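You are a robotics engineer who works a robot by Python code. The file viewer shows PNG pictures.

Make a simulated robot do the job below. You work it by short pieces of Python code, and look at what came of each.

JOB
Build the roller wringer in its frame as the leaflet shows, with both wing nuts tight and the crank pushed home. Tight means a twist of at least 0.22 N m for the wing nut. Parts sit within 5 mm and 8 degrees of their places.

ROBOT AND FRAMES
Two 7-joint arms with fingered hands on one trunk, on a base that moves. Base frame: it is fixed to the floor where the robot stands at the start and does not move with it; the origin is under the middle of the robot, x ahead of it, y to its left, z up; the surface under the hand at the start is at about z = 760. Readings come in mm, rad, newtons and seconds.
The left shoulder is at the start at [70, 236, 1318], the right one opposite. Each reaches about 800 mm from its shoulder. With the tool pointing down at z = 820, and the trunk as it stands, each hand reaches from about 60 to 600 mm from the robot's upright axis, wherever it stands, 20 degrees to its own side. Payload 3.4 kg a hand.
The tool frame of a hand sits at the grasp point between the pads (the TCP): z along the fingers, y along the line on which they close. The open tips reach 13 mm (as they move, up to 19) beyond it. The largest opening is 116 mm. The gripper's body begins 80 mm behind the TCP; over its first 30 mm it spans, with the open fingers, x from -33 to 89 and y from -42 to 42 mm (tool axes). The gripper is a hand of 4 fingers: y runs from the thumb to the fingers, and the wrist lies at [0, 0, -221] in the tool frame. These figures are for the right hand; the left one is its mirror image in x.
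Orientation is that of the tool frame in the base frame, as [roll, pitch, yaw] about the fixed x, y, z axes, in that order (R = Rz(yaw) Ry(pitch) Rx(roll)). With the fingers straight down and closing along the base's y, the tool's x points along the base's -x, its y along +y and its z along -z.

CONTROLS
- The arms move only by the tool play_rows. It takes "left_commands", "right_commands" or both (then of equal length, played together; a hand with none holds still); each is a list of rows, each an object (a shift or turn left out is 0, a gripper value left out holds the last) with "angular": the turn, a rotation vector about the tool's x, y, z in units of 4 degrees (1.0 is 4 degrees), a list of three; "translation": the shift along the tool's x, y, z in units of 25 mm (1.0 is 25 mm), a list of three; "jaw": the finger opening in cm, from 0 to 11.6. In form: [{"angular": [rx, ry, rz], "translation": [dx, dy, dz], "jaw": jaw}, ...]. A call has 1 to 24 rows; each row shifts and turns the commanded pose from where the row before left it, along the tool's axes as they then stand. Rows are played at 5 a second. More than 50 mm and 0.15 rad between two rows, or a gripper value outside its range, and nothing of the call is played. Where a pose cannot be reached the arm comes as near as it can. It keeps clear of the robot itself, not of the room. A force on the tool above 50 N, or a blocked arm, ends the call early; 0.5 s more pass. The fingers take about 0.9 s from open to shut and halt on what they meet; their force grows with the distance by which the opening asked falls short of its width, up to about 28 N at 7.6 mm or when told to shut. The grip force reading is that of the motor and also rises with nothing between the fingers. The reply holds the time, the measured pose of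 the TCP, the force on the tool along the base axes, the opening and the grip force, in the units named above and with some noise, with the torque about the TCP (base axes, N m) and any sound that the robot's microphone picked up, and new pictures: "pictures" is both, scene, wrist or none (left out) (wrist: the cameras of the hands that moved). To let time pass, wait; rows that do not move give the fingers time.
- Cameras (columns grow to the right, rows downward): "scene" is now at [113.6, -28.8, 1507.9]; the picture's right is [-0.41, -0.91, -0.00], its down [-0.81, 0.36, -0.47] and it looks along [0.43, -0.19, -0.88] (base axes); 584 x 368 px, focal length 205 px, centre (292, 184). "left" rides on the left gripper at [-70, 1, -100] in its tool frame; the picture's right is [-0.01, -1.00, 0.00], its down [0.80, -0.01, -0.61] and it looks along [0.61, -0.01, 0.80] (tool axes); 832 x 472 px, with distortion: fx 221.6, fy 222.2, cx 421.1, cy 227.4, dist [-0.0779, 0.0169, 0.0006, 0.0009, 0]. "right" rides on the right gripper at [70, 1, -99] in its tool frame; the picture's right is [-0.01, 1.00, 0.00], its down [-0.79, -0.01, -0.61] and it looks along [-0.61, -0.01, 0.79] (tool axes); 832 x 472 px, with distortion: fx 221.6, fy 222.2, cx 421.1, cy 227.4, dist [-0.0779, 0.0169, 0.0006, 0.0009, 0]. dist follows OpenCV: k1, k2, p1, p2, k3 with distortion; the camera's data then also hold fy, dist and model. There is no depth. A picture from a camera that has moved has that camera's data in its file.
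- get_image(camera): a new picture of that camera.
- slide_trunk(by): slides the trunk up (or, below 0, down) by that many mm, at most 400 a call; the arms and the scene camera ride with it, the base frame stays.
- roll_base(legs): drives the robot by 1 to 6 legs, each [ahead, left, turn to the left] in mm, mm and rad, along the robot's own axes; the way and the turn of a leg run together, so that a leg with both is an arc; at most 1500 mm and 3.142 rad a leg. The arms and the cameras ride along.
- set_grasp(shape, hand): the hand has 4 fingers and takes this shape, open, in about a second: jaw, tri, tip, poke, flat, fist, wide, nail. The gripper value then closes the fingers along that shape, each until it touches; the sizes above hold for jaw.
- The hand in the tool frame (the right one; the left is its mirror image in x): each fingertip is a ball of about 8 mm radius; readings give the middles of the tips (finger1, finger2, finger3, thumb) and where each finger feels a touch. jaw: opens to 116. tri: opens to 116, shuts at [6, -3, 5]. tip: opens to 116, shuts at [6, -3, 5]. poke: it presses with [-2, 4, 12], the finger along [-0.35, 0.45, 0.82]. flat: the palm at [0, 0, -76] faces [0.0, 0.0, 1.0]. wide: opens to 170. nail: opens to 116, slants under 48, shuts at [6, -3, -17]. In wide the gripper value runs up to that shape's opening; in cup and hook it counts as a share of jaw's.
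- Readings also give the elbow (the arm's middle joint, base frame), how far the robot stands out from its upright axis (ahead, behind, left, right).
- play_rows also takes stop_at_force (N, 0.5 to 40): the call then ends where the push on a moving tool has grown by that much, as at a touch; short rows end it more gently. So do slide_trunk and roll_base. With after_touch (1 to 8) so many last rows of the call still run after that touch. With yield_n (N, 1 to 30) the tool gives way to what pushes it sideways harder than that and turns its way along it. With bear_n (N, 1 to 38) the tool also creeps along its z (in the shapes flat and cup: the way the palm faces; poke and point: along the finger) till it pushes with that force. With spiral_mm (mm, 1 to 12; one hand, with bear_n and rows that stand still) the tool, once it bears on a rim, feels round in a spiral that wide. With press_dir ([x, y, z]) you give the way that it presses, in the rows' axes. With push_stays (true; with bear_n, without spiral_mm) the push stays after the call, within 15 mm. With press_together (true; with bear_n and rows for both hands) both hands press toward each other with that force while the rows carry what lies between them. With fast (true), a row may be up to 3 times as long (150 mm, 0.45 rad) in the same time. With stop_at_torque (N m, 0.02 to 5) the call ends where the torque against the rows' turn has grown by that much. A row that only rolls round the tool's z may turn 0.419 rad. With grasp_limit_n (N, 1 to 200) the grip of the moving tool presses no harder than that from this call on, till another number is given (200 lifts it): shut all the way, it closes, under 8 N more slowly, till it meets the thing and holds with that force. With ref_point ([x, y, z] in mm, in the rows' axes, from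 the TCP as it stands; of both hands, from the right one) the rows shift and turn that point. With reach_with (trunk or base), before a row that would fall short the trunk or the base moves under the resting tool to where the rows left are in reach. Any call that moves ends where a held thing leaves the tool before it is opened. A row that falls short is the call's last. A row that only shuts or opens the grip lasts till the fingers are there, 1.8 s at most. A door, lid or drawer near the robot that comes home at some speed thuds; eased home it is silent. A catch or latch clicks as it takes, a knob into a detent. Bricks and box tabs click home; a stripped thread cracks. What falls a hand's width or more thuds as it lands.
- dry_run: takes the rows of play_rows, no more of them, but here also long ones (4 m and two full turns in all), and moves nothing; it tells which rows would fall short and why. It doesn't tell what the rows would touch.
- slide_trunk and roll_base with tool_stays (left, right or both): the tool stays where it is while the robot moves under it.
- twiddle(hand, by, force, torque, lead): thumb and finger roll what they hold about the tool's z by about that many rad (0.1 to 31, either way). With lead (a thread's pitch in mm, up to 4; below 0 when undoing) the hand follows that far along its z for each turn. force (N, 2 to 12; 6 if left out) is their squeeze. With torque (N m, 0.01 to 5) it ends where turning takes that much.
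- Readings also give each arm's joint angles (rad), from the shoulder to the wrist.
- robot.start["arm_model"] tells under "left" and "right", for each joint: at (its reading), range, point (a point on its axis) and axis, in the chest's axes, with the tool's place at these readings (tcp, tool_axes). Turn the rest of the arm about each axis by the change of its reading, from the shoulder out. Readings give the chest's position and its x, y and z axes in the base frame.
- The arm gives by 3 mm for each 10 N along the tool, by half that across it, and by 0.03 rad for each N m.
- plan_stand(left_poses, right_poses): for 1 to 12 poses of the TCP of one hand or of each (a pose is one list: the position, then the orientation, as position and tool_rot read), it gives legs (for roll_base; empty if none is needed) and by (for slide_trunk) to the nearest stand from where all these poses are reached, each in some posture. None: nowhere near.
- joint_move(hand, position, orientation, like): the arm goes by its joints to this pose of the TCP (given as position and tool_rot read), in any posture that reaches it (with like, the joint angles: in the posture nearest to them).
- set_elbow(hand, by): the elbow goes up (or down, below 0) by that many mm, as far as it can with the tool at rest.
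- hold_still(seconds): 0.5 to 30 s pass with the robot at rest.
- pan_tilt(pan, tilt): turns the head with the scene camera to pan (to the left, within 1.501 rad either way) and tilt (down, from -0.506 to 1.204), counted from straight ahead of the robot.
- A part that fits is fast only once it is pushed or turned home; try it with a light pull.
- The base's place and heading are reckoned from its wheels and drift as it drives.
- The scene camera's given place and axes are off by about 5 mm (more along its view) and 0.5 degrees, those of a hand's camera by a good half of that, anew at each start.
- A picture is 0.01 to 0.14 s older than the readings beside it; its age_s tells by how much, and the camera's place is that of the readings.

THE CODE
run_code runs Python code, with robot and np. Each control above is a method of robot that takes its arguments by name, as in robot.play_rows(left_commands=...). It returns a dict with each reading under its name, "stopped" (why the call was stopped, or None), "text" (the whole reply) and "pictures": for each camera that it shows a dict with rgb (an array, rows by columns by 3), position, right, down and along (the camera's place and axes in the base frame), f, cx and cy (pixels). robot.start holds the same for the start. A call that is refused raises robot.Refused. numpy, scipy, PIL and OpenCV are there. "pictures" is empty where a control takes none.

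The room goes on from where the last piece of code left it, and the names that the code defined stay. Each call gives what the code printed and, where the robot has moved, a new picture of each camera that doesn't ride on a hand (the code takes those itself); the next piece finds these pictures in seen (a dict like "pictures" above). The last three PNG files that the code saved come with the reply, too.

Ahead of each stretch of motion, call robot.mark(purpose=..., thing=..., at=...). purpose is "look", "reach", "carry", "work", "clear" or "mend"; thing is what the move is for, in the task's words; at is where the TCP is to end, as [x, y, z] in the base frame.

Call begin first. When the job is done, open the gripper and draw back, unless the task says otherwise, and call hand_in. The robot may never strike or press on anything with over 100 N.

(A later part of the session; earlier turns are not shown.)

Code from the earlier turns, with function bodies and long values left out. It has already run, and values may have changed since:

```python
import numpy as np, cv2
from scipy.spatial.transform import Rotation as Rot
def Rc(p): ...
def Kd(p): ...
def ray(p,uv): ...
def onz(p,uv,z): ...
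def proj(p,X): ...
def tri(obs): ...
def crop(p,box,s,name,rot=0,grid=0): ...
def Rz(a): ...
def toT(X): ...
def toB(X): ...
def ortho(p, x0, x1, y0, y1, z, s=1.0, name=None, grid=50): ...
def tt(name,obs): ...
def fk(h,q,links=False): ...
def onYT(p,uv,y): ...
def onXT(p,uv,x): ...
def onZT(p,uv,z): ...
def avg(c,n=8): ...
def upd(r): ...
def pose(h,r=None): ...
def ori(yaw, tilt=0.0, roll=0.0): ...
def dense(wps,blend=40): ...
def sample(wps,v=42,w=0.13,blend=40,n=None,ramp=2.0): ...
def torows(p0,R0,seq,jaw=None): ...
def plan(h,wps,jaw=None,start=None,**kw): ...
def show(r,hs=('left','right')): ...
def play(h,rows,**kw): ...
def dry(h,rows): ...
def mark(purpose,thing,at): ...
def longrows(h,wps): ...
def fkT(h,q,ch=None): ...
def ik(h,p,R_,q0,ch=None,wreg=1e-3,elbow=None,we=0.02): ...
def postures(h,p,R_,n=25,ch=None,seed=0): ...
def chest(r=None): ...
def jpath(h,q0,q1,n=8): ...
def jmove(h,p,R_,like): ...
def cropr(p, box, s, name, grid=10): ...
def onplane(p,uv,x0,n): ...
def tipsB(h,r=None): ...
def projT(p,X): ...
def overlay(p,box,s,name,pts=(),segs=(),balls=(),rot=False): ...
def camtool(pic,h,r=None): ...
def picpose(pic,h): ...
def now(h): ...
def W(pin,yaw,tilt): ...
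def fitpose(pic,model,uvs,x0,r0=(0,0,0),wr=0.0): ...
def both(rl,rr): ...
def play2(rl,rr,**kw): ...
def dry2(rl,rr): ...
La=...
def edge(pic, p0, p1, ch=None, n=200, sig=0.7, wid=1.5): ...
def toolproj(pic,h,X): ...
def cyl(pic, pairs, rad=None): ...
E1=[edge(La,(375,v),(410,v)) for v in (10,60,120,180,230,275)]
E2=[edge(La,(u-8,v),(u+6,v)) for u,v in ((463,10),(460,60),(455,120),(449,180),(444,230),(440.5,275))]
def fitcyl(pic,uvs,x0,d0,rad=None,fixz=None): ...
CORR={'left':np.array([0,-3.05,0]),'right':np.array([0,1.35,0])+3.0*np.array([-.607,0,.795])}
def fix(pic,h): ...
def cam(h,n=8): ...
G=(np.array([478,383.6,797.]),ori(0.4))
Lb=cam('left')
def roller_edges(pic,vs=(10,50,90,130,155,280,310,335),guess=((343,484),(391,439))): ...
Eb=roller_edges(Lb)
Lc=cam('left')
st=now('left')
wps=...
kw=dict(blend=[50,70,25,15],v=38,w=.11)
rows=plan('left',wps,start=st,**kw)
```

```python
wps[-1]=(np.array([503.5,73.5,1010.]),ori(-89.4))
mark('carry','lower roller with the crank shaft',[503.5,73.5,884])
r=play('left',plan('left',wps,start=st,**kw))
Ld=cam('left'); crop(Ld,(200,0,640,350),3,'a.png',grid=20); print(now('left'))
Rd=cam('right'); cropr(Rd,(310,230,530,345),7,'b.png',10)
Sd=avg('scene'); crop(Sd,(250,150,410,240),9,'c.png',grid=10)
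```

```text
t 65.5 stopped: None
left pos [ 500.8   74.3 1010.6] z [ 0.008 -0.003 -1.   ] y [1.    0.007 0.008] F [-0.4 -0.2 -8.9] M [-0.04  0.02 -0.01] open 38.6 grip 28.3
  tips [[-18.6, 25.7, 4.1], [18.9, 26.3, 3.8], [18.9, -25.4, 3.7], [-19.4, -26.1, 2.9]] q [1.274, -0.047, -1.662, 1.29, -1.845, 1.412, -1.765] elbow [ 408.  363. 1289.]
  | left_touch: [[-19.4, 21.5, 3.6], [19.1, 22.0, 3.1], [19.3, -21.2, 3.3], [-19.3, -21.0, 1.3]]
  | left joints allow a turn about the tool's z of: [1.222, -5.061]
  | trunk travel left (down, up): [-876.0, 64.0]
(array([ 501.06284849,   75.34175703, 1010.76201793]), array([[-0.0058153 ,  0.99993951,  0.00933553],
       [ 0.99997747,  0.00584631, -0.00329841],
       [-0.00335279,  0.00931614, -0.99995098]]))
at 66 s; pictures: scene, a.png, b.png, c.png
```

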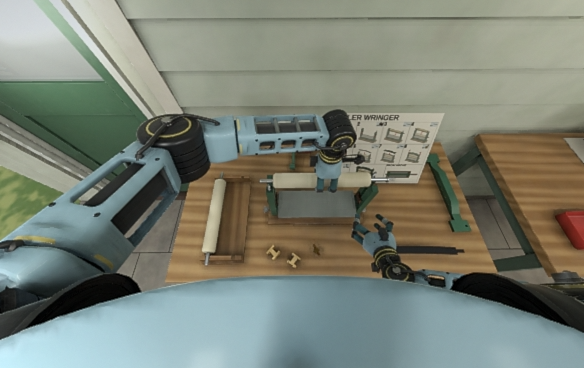

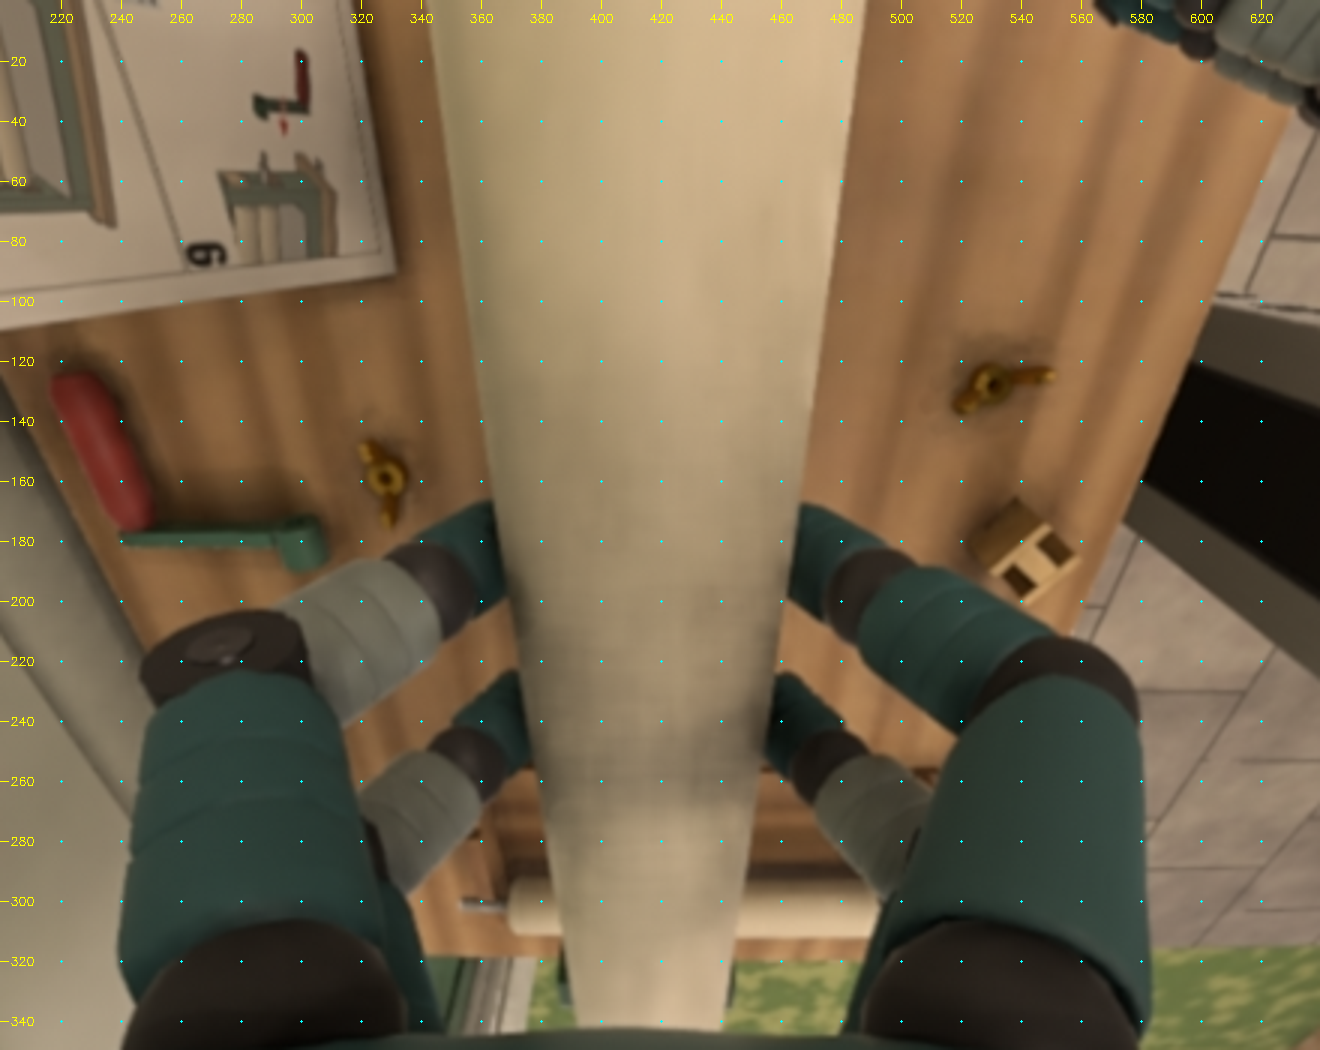

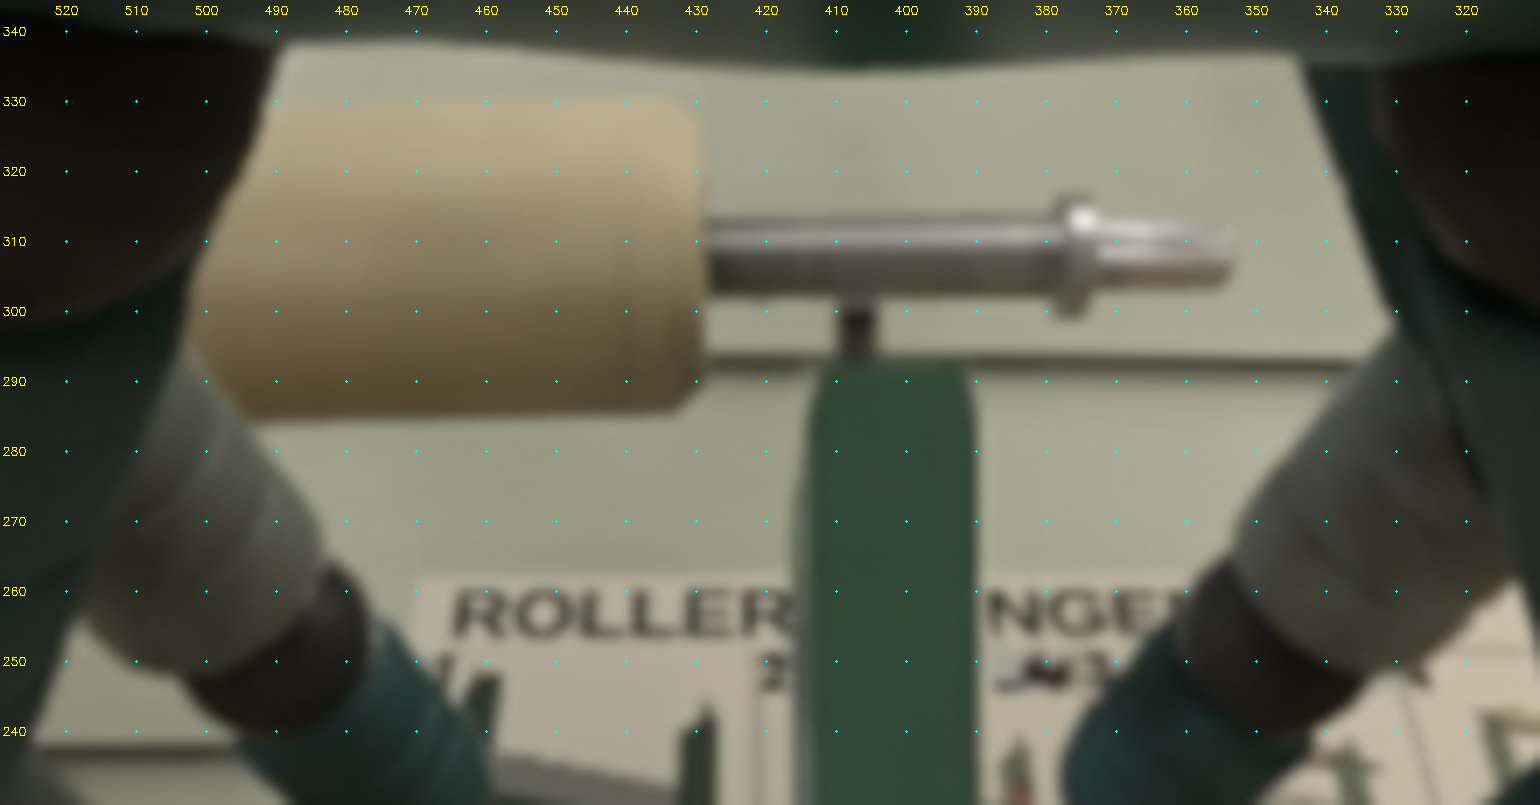

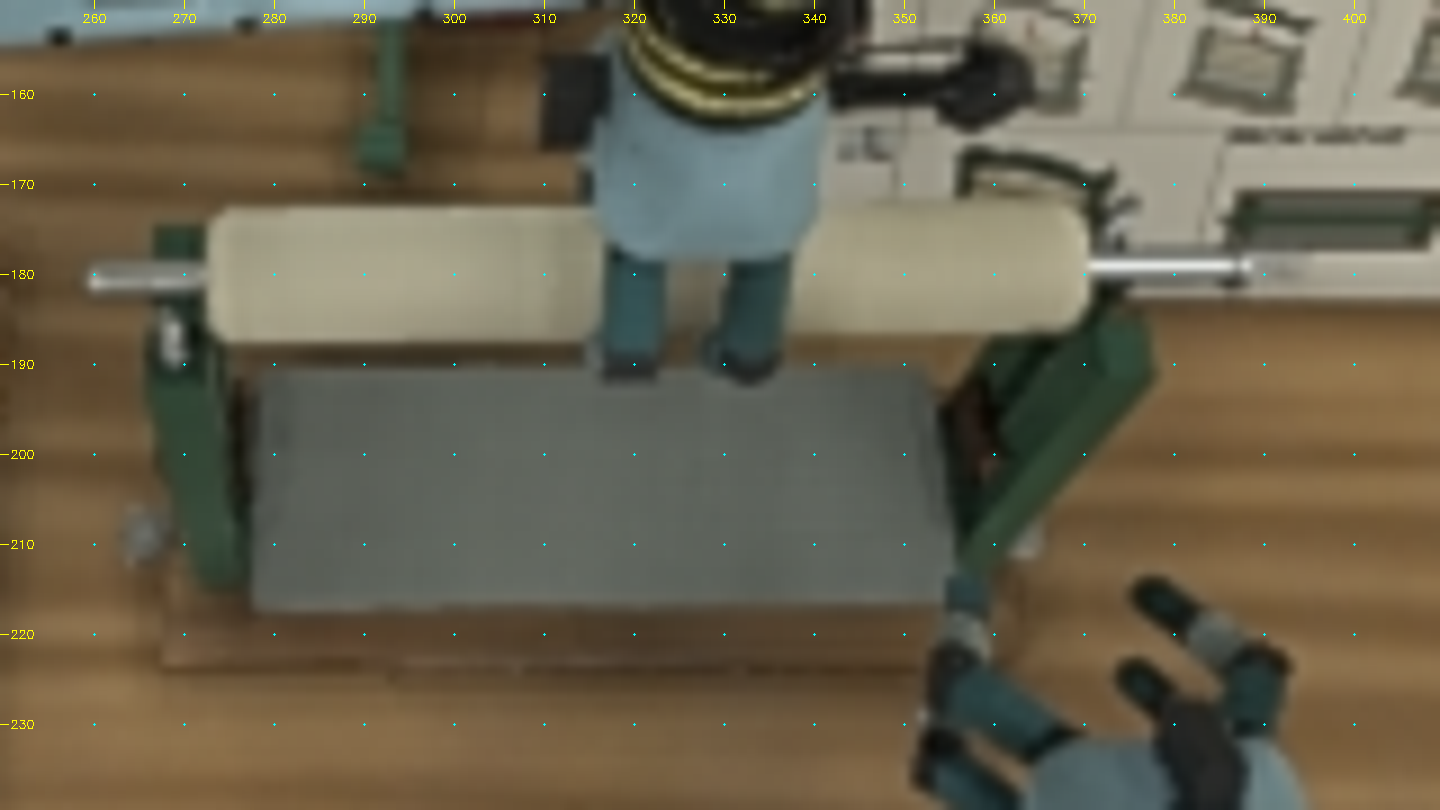

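```python
crop(Ld,(370,305,465,350),14,'a.png',grid=5)
Ed=roller_edges(Ld,vs=(10,50,90,130,155,280,295),guess=((343,486),(391,440)))
(c,d,_),e=fitcyl(Ld,Ed,[502,75,1014],[0,1,0],rad=22); print('roller',c,d,e)
print('L posts',onYT(Ld,(385.7,330),232),onYT(Ld,(444.5,330),232))
print('right cam',toT(Rd['position']))
for uv in [(428.7,308),(376.5,308),(353,308),(400,302.3),(400,313.3),(450,285),(450,330.5)]: print(uv,onXT(Rd,uv,504).round(1))
print('post',onXT(Rd,(389.8,270),473.5),onXT(Rd,(413.3,270),473.5),'stud',onXT(Rd,(407,297),527))
print(fitcyl(Rd,[edge(Rd,(u,278),(u,290)) for u in (440,460,480)]+[edge(Rd,(u,325),(u,333.5)) for u in (440,460,480)],[504,-50,1014],[0,1,0],rad=22))
# scene: shaft centre lines against slot mouths
for u in (262,266,374,380): 
    a,b=edge(Sd,(u,175),(u,179.5),wid=.5),edge(Sd,(u,179.8),(u,184),wid=.5); print(u,a,b,onZT(Sd,(a+b)/2,1014.5).round(1))
for u in (285,305,345,355):
    a,b=edge(Sd,(u,169),(u,176)),edge(Sd,(u,183),(u,189)); print(u,a,b,onZT(Sd,(a+b)/2,1014.5).round(1))
print('L back post top back edge',onZT(Sd,(269,174.5),991),'tray front',onZT(Sd,edge(Sd,(285,214),(285,220)),833),onZT(Sd,edge(Sd,(350,213),(350,220)),833))
print('ends',onZT(Sd,(272.5,180),1025),onZT(Sd,(370.5,179),1025))
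```

```text
roller [ 501.43758391   75.         1015.26777816] [-0.00286557  0.99973744 -0.02273426] 0.14029655486977433
L posts [533.68985467 232.         992.00718451] [471.40114165 232.         990.86101305]
right cam [280.72439402 -68.90906228 923.22470833]
(428.7, 308) [ 504.   -63.6 1015.4]
(376.5, 308) [ 504.  -117.9 1015.4]
(353, 308) [ 504.  -142.7 1015.7]
(400, 302.3) [ 504.   -93.2 1009.2]
(400, 313.3) [ 504.   -93.4 1021. ]
(450, 285) [504.  -41.7 991.3]
(450, 330.5) [ 504.   -41.5 1039.9]
post [473.5        -98.48928519 968.28734394] [473.5        -77.73063758 968.34531108] stud [ 527.          -87.6766524  1011.90193531]
((array([ 499.08849393,  -50.        , 1012.36057763]), array([ 0.00540187,  0.99997826, -0.00378178]), 22), np.float64(0.02307868521805645))
262 [262.         178.50502513] [262.         181.76281407] [ 502.4  260.6 1014.5]
266 [266.         178.52763819] [266.         181.69949749] [ 502.5  248.4 1014.5]
374 [374.         178.27889447] [374.         180.64422111] [ 505.3  -80.5 1014.5]
380 [380.         178.36934673] [380.         182.69145729] [ 501.6  -98.1 1014.5]
285 [285.        172.5879397] [285.        187.4321608] [ 502.9  190.5 1014.5]
305 [305.         172.55276382] [305.         187.25125628] [ 503.4  129.7 1014.5]
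345 [345.        173.7839196] [345.         186.43718593] [ 502.9    8.  1014.5]
355 [355.         172.34170854] [355.         186.37688442] [ 505.5  -22.7 1014.5]
L back post top back edge [536.22662647 243.48609597 991.        ] tray front [445.35694567 195.27238784 833.        ] [449.33933942 -45.29856594 833.        ]
ends [ 497.06047042  227.43131164 1025.        ] [ 500.95142633  -65.58535206 1025.        ]
at 66 s; pictures: a.png
```

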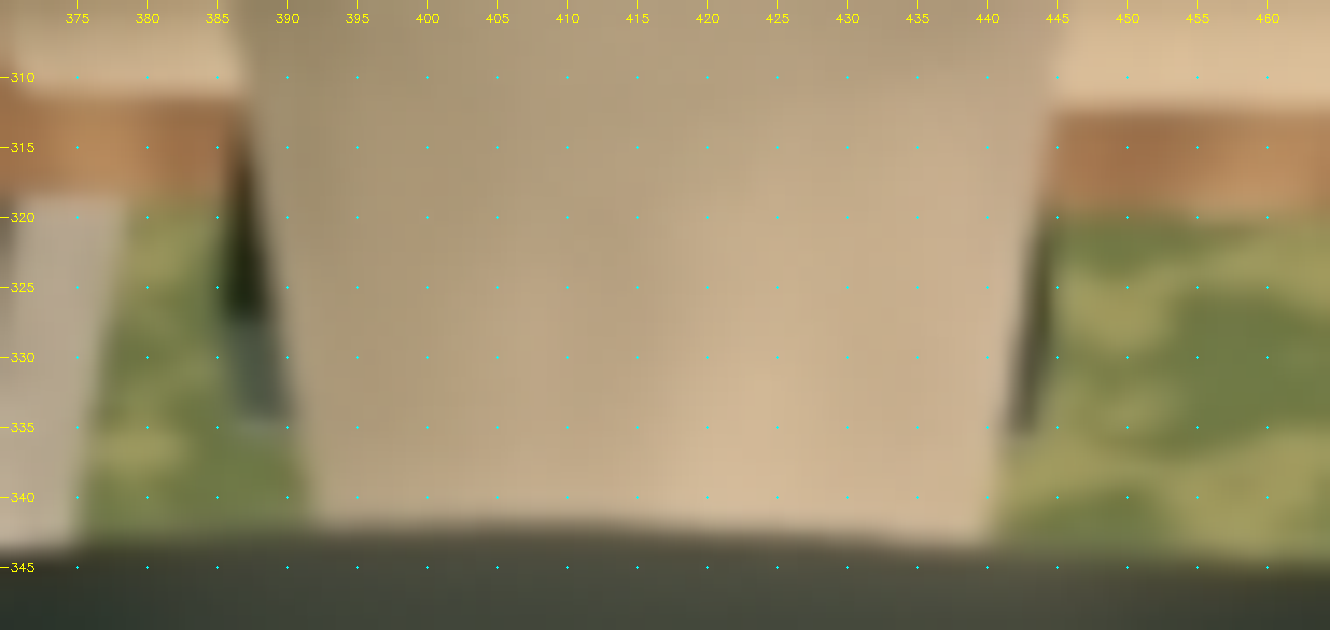

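```python
print(onXT(Rd,(402,292.3),473.5))
st=now('left'); Rn=Rz(np.radians(0.38))@Rot.from_euler('y',0.006).as_matrix()@st[1]; print(Rn)
t1=(st[0]+[2.6,-4.7,-12],Rn); t2=(st[0]+[2.6,-4.7,-40],Rn)
r=play('left',plan('left',[t1,t2],start=st,v=8,blend=3),stop_at_force=4)
Le=cam('left'); crop(Le,(350,270,480,350),10,'a.png',grid=5); print(now('left'))
Re=cam('right'); cropr(Re,(310,200,530,315),7,'b.png',10)
```

```text
[473.5        -87.98836019 988.35851541]
[[-0.01246723  0.99991664  0.0033575 ]
 [ 0.99991678  0.01247824 -0.00327622]
 [-0.00331784  0.00331637 -0.999989  ]]
t 68.0 stopped: None
left pos [504.2  70.3 973.9] z [ 0.003 -0.001 -1.   ] y [1.    0.018 0.003] F [ 0.1 -0.2 -8.3] M [-0.04  0.   -0.04] open 38.5 grip 27.8
  tips [[-18.6, 25.7, 4.1], [18.9, 26.3, 3.8], [18.9, -25.4, 3.7], [-19.4, -26.1, 2.9]] q [1.211, -0.101, -1.705, 1.162, -1.871, 1.342, -1.806] elbow [ 400.  353. 1271.]
  | left_touch: [[-19.2, 20.2, 2.9], [19.2, 21.7, 2.4], [18.7, -21.1, 3.3], [-18.6, -21.0, 2.1]]
  | left joints allow a turn about the tool's z of: [1.222, -5.061]
  | trunk travel left (down, up): [-876.0, 64.0]
(array([502.79534626,  70.72500358, 972.90417102]), array([[-0.01489283,  0.99988493,  0.00288656],
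       [ 0.99988817,  0.01489669, -0.00131952],
       [-0.00136237,  0.00286659, -0.99999496]]))
at 68 s; pictures: scene, a.png, b.png
```

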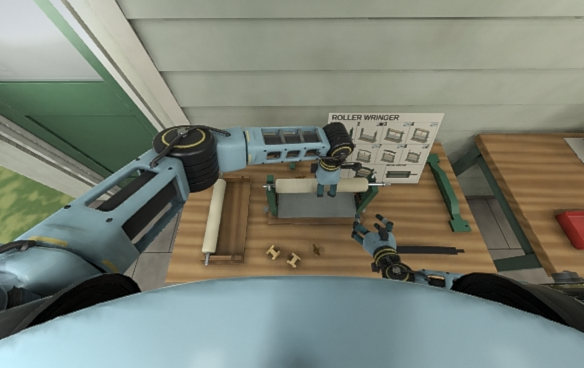

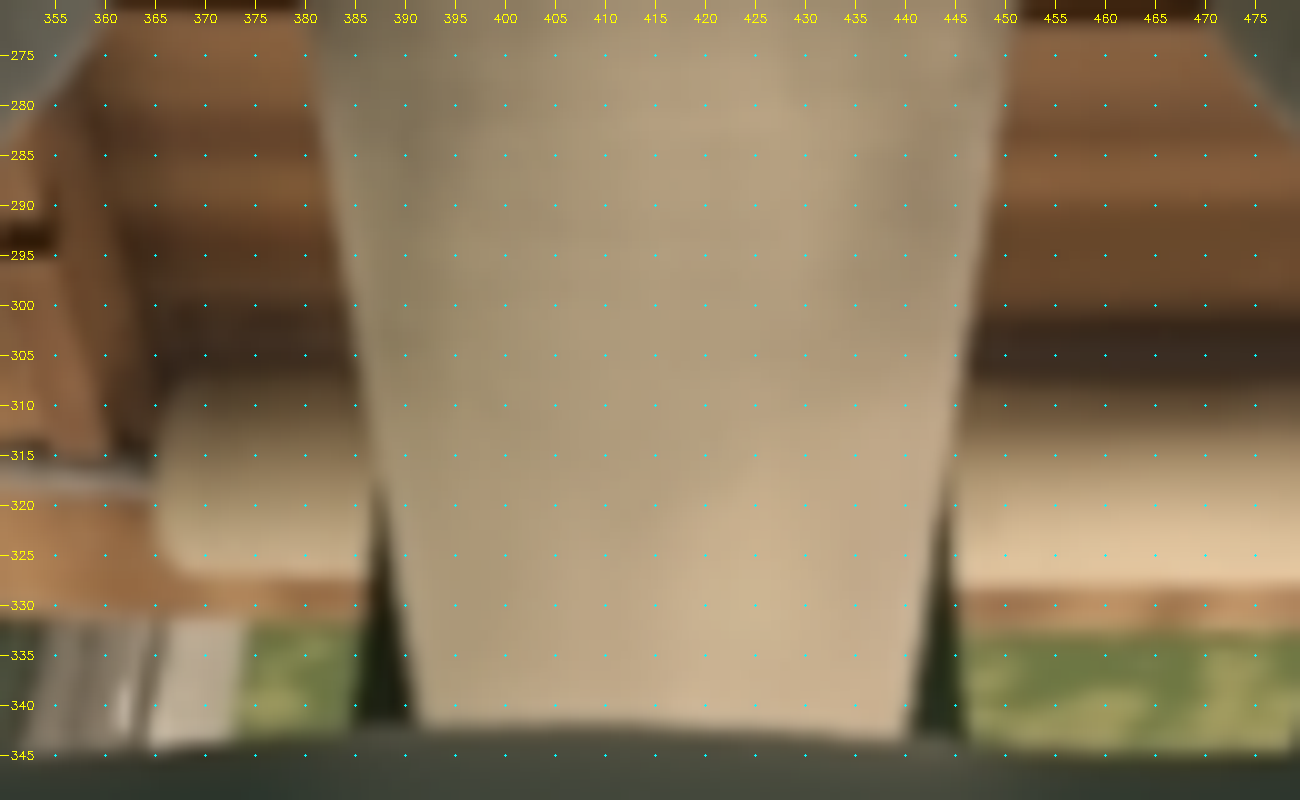

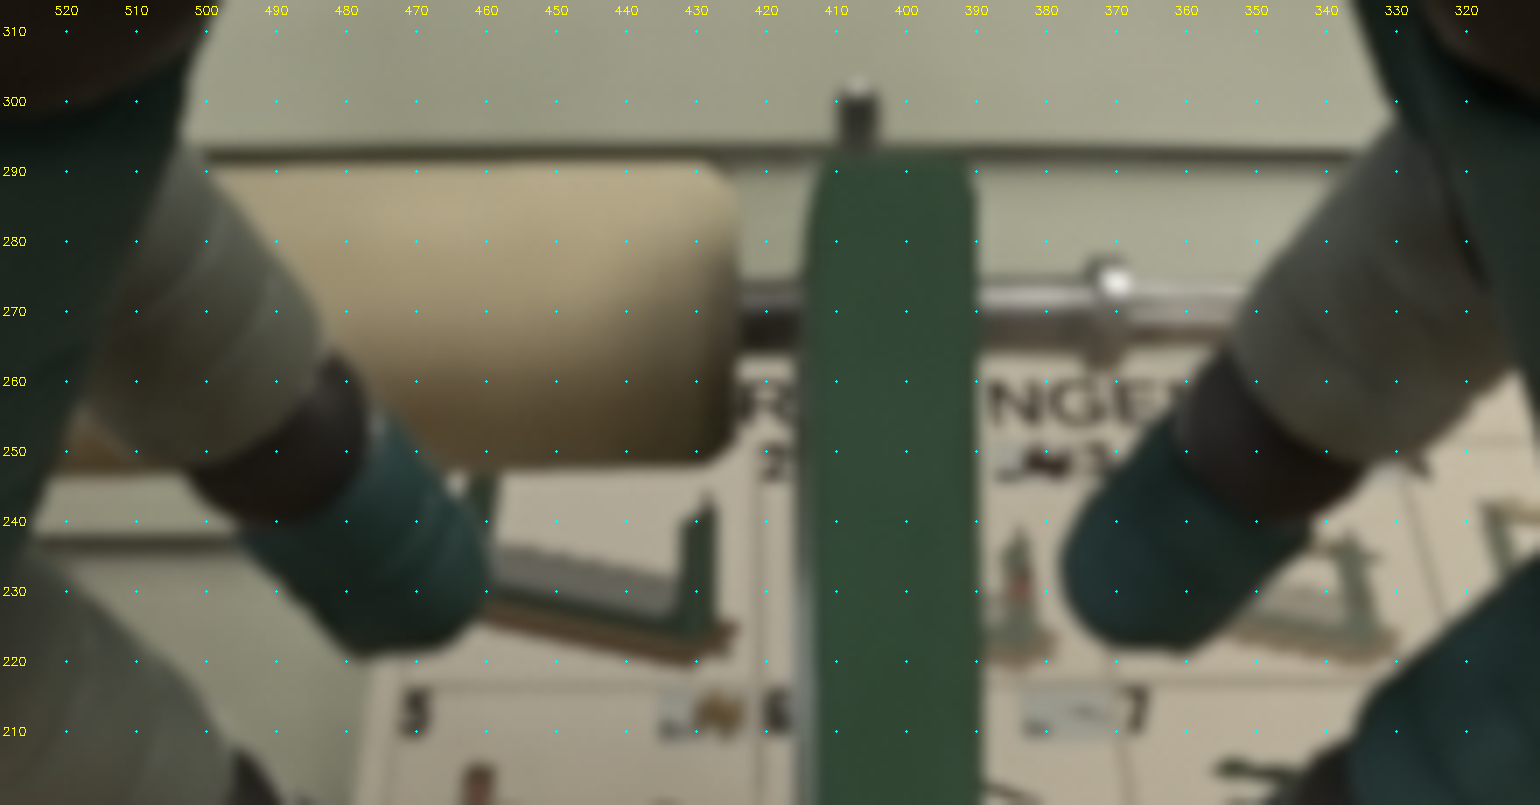

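```python
print(onXT(Re,(423.7,270),504),onXT(Re,(380,269.5),504))
st=now('left')
r=play('left',plan('left',[(st[0]+[0.3,0.2,-84],st[1])],start=st,v=14)+torows(st[0],st[1],[(st[0]+[0,0,-3*i],st[1]) for i in range(1,6)]),stop_at_force=7)
print(now('left')[0])
Rf=cam('right'); cropr(Rf,(330,120,510,230),8,'a.png',10); cropr(Rf,(600,120,760,230),8,'b.png',10)
Sf=avg('scene'); crop(Sf,(250,160,410,240),9,'c.png',grid=10)
```

```text
[504.         -68.32970686 975.6420836 ] [ 504.         -113.06509728  975.00956574]
t 73.0 stopped: stopped in row 13 (left hand): the force on the tool changed by as much as was asked; the commanded pose now lies on the row's line, as far along as the tool got
left pos [502.9  69.1 885.3] z [ 0.003 -0.001 -1.   ] y [1.    0.018 0.003] F [ 1.1  0.8 -5.8] M [-0.01 -0.    0.  ] open 38.7 grip 28.2
  tips [[-19.0, 25.2, 3.5], [19.7, 24.7, 4.6], [18.9, -25.4, 3.7], [-18.5, -25.5, 4.3]] q [1.045, -0.23, -1.792, 0.829, -1.913, 1.169, -1.939] elbow [ 371.  319. 1232.]
  | left_touch: [[-19.7, 21.3, 3.3], [18.9, 21.5, 3.4], [19.6, -21.1, 2.9], [-18.4, -20.7, 2.6]]
  | left joints allow a turn about the tool's z of: [1.047, -5.061]
  | trunk travel left (down, up): [-876.0, 64.0]
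  | stopped in row 13 (left hand): the force on the tool changed by as much as was asked; the commanded pose now lies on the row's line, as far along as the tool got
[503.56806515  69.08808716 884.62123883]
at 73 s; pictures: scene, a.png, b.png, c.png
```

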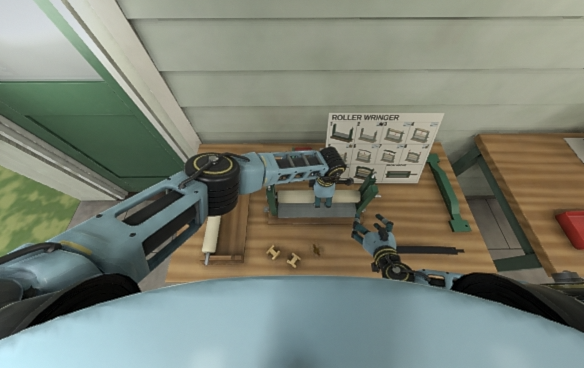

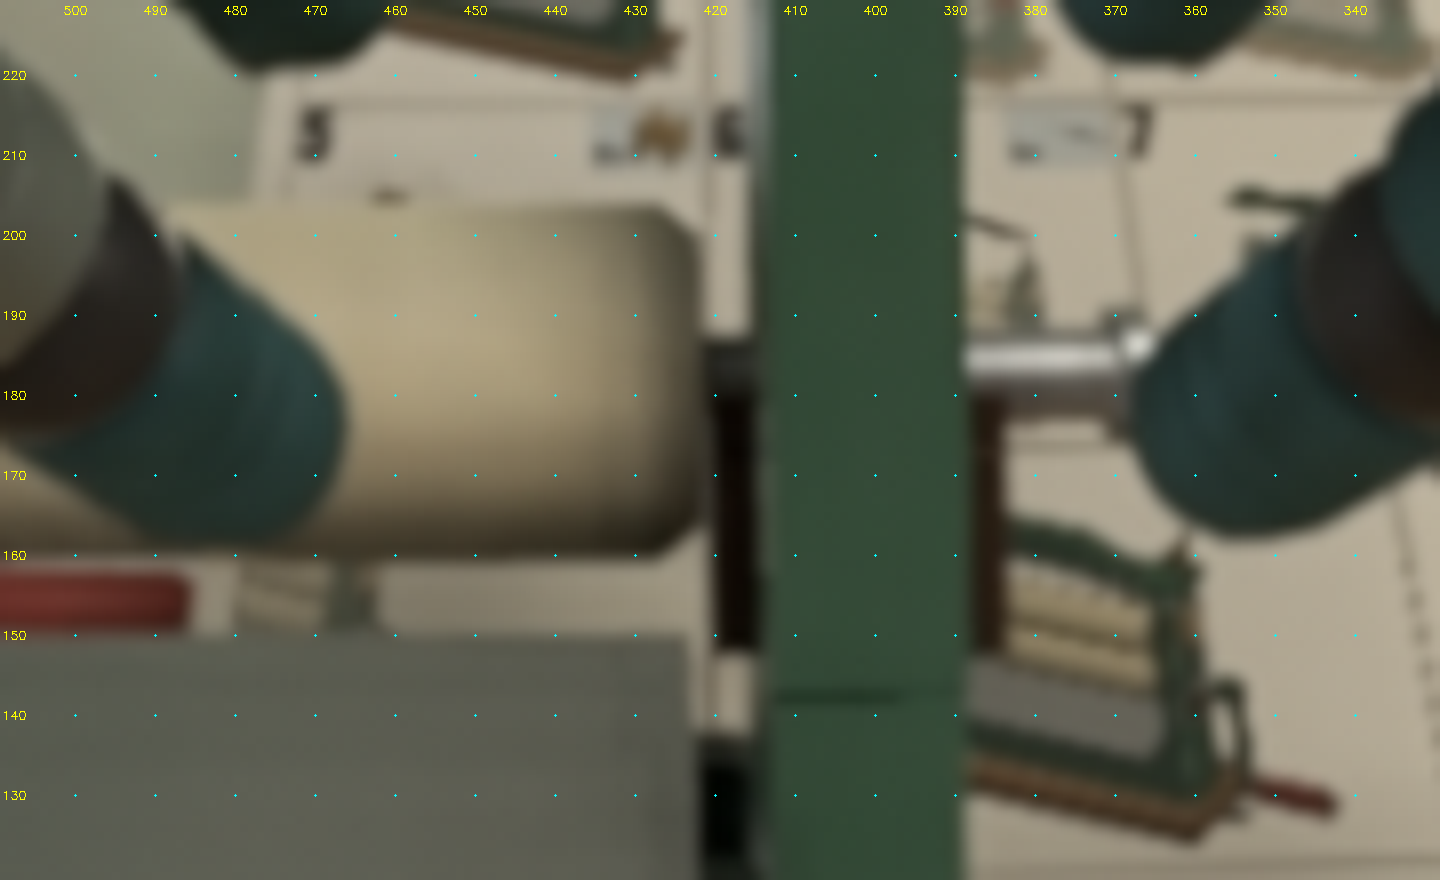

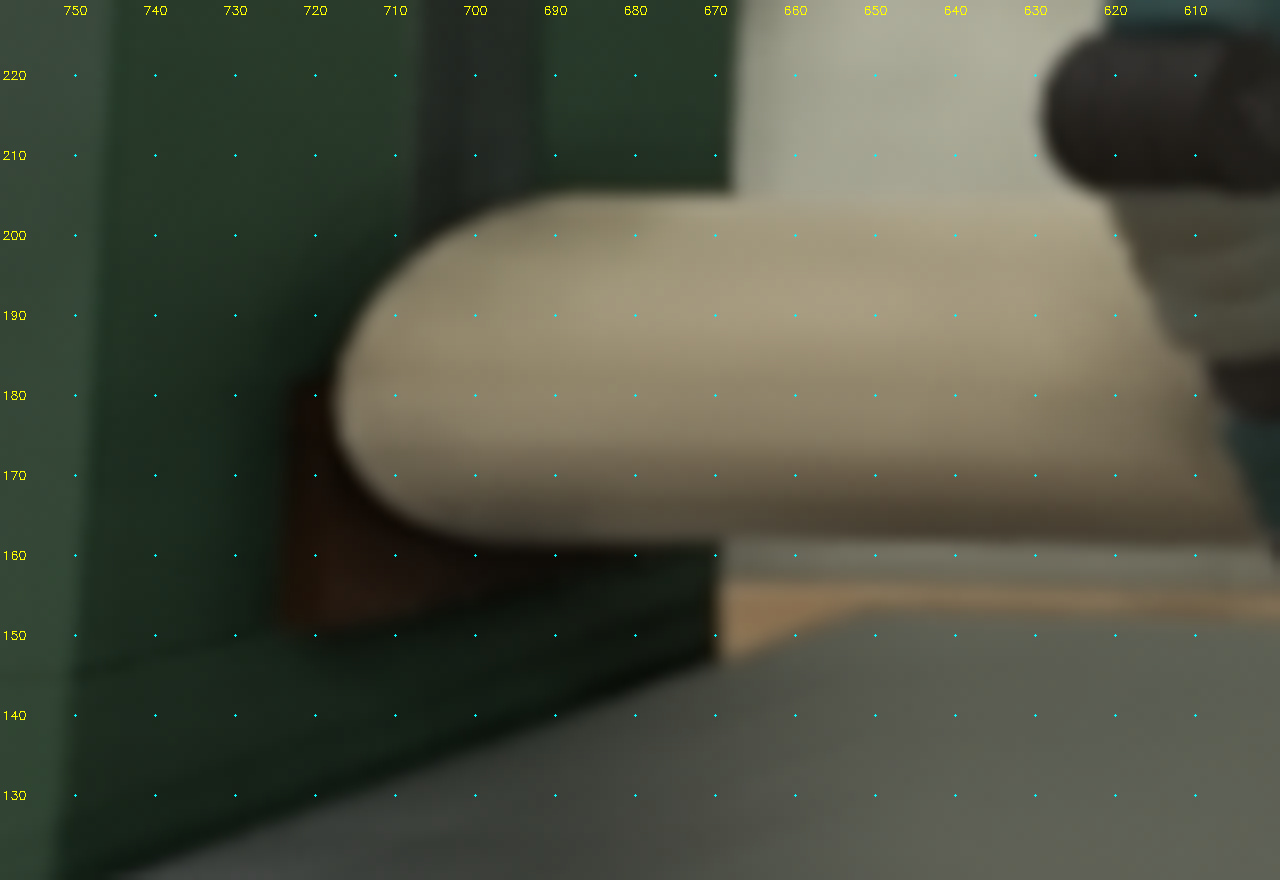

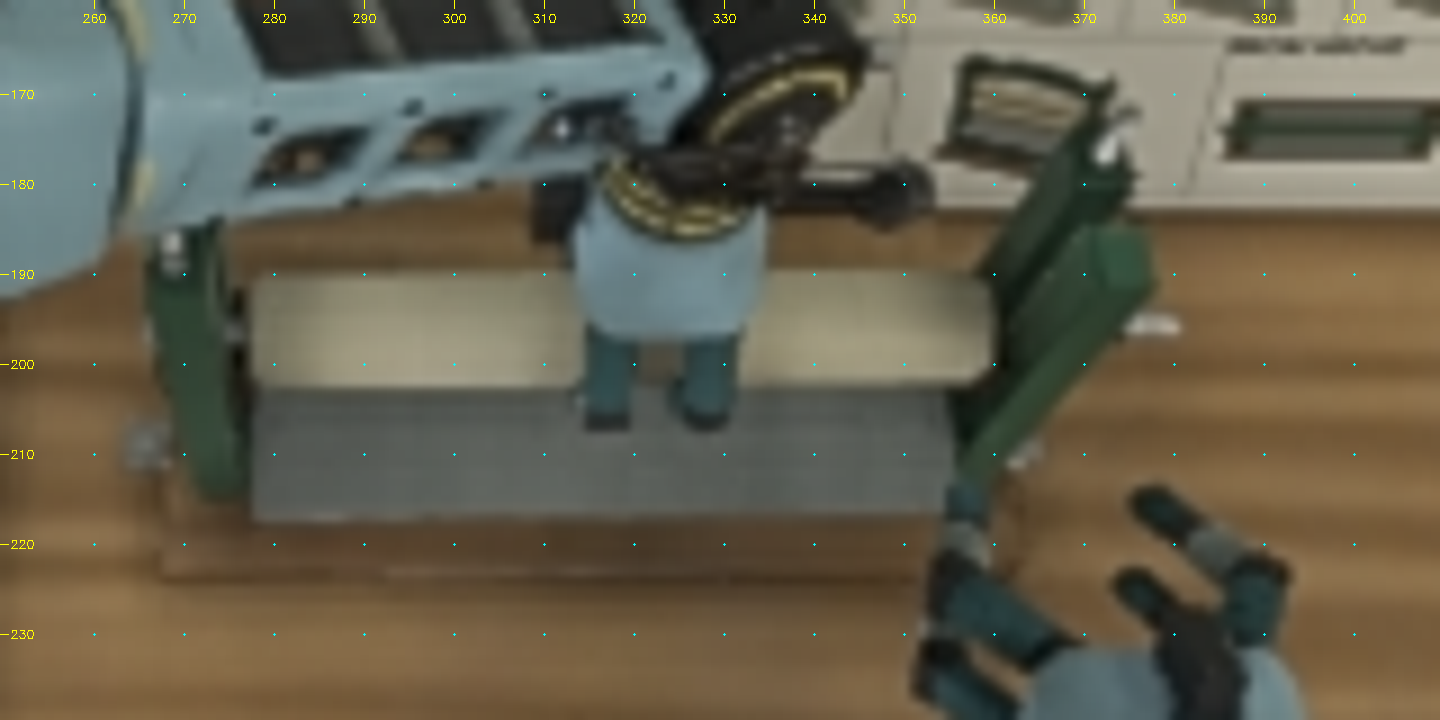

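```python
print(onXT(Rf,(445,181.8),504),onXT(Rf,(402,142.3),473.5))
mark('clear','lower roller',[503,70,1050])
st=now('left')
r=play('left',torows(*st,[(st[0]+[0,0,-1],st[1])])+[{'jaw':5.7}])
st=now('left')
RB=np.array([472.5,473.4,797.])
wps=[(np.array([503,72,1065.]),ori(-89)),(np.array([482,380,1070.]),ori(-22)),(RB+[0,0,160],ori(0.4)),(RB+[0,0,70],ori(0.4))]
kw=dict(blend=[70,70,30],v=46,w=.14)
for p,R_ in sample([st]+wps,**kw): print(p.round(),end=' ')
rows=plan('left',wps,start=st,**kw); d=dry('left',rows)
if 'every row' in d['text']:
    mark('reach','upper roller',RB)
    r=play('left',rows)
    La2=cam('left'); crop(La2,(280,0,560,350),3,'a.png',grid=20)
    Rg_=cam('right'); cropr(Rg_,(330,120,510,230),8,'b.png',10)
```

```text
[504.         -46.37637379 886.71828481] [473.5        -86.4685309  857.09848802]
t 74.4 stopped: None
left pos [503.2  68.7 884.7] z [ 0.003 -0.001 -1.   ] y [1.    0.02  0.003] F [ 0.1 -0.5  0.6] M [0.01 0.03 0.01] open 56.4 grip 0.0
  tips [[-19.0, 36.0, 3.0], [19.4, 35.5, 4.2], [18.1, -35.7, 4.4], [-17.9, -37.0, 4.5]] q [1.044, -0.234, -1.792, 0.82, -1.913, 1.166, -1.944] elbow [ 372.  315. 1236.]
  | left joints allow a turn about the tool's z of: [1.047, -5.061]
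  | trunk travel left (down, up): [-876.0, 64.0]
[503.  69. 895.] [503.  70. 929.] [503.  70. 973.] [ 503.   73. 1018.] [ 501.   95. 1053.] [ 500.  116. 1063.] [ 498.  146. 1066.] [ 496.  182. 1067.] [ 493.  218. 1067.] [ 491.  253. 1068.] [ 488.  289. 1069.] [ 486.  324. 1069.] [ 484.  351. 1064.] [ 481.  381. 1052.] [ 478.  416. 1025.] [475. 445. 991.] [473. 469. 956.] [472. 473. 912.] [472. 473. 878.] [472. 473. 867.] 20 rows: every row is in reach
left fingertips at the last pose, as now bent (base frame): [[656.0, 266.0, 861.0], [622.0, 281.0, 861.0], [593.0, 215.0, 861.0], [626.0, 200.0, 861.0]]
t 79.6 stopped: None
left pos [472.  473.4 865. ] z [-0.003  0.001 -1.   ] y [-0.004  1.     0.001] F [0.6 0.2 0.3] M [-0.    0.03  0.05] open 56.3 grip 0.1
  tips [[-19.0, 36.0, 3.0], [19.4, 35.5, 4.2], [18.1, -35.7, 4.4], [-17.9, -36.7, 4.9]] q [0.937, 1.031, -1.679, 1.656, -2.011, 0.972, -0.787] elbow [ 281.  624. 1270.]
  | left joints allow a turn about the tool's z of: [2.269, -3.84]
  | trunk travel left (down, up): [-876.0, 64.0]
at 80 s; pictures: scene, a.png, b.png
```

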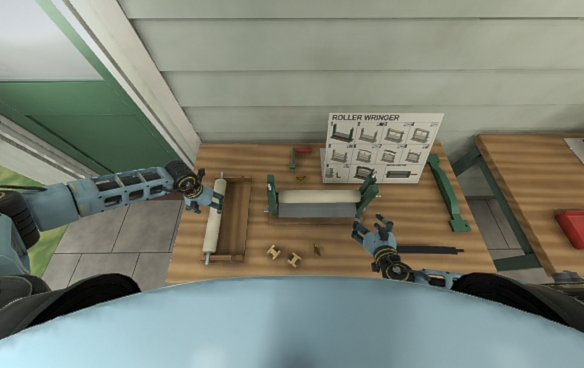

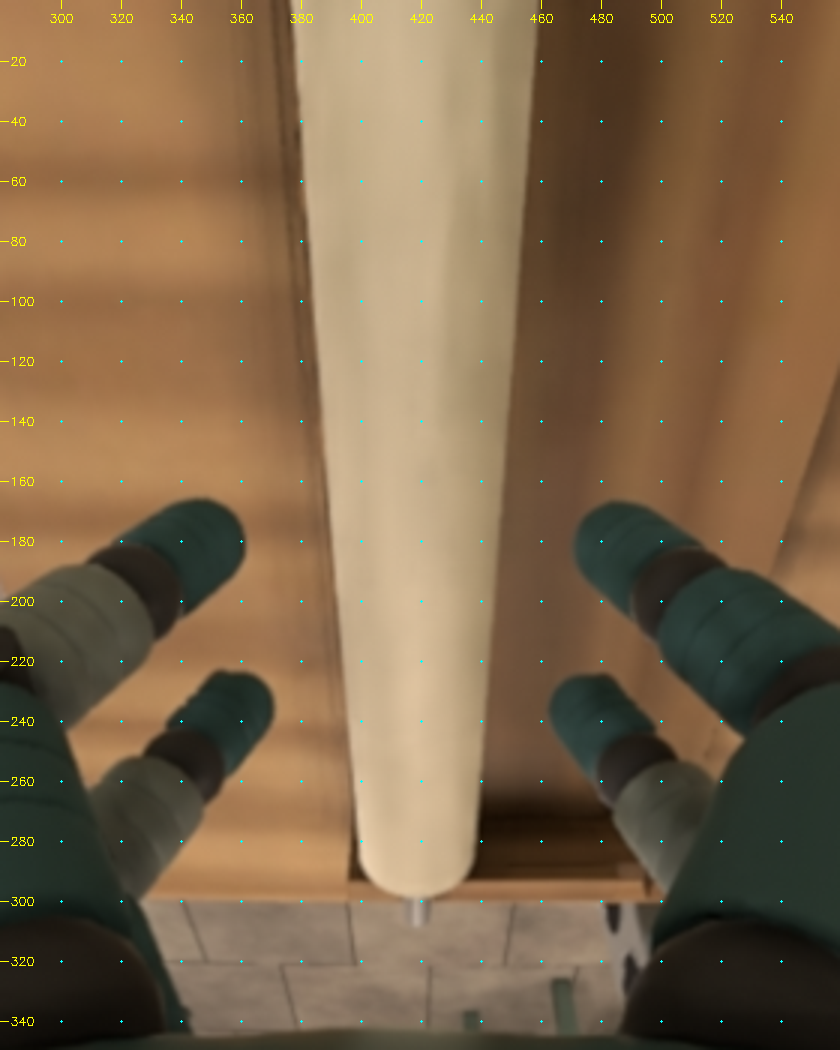

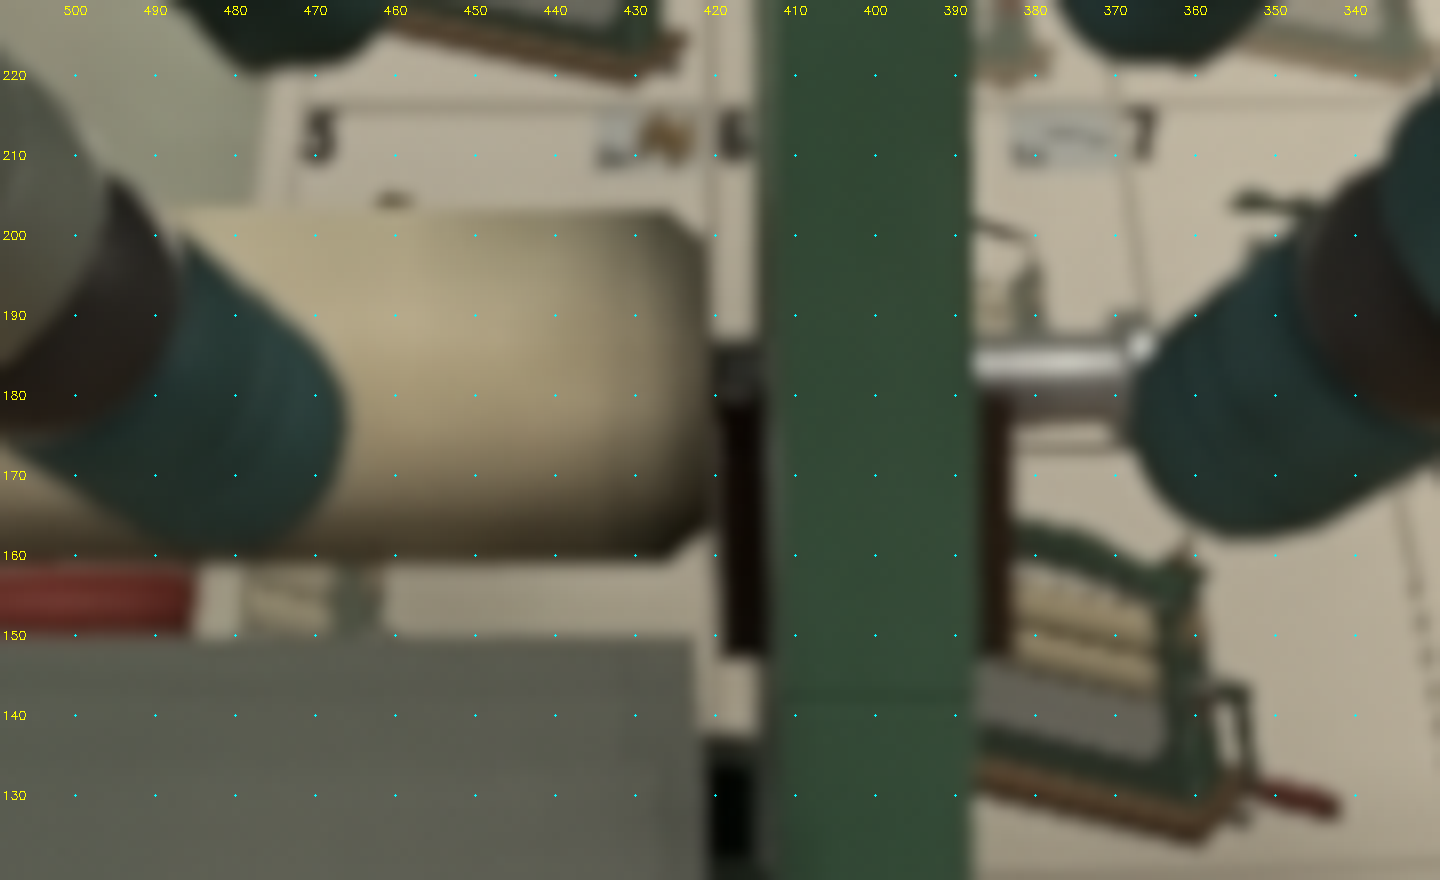

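```python
E=[]
for v in (10,60,120,180,230,275):
    ul=377+(399-377)*v/275; ur=458.5+(438.5-458.5)*v/275
    E+=[edge(La2,(ul-2.5,v),(ul+6,v)),edge(La2,(ur-6,v),(ur+6,v))]
(c,d,_),e=fitcyl(La2,E,[472.5,473,800],[1,0,0],rad=22); print(c,d,e)
eB=edge(La2,(418,292),(418,302)); print(eB,onZT(La2,eB,822),onZT(La,(420,296.6),822))
st=now('left')
G=(np.array([472.5,c[1],796.5]),ori(np.degrees(d[1])))
r=play('left',plan('left',[(G[0]+[0,0,35],G[1]),G],start=st,v=22,jaw=5.6,blend=10)+[{'jaw':0}])
Lc2=cam('left'); crop(Lc2,(280,0,560,350),3,'a.png',grid=20); print(now('left'))
```

```text
[472.5        472.41532669 800.75637964] [0.99989071 0.00813667 0.01234336] 0.08777094128453555
[418.         298.48241206] [335.16704583 471.54880651 822.        ] [336.52208909 386.27942235 822.        ]
t 83.3 stopped: None
left pos [473.7 470.9 793.8] z [ 0.002 -0.001 -1.   ] y [-0.012  1.    -0.001] F [-0.2 -1.6 -2.5] M [-0.02  0.04 -0.05] open 35.6 grip 27.3
  tips [[-18.7, 25.6, 4.2], [19.0, 26.2, 3.9], [18.8, -23.8, 3.6], [-18.4, -23.8, 3.8]] q [0.824, 0.862, -1.696, 1.381, -2.025, 0.824, -0.829] elbow [ 293.  593. 1228.]
  | left_touch: [[-18.9, 22.0, 1.9], [19.0, 22.0, 3.1], [18.8, -19.6, 3.4], [-17.4, -19.9, 1.6]]
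  | left joints allow a turn about the tool's z of: [2.269, -4.014]
  | trunk travel left (down, up): [-876.0, 64.0]
(array([473.62061349, 472.26038217, 793.74935295]), array([[-0.99993386, -0.01129908,  0.00214598],
       [-0.01129484,  0.99993425,  0.00197994],
       [-0.00216821,  0.00195557, -0.99999574]]))
at 83 s; pictures: scene, a.png
```

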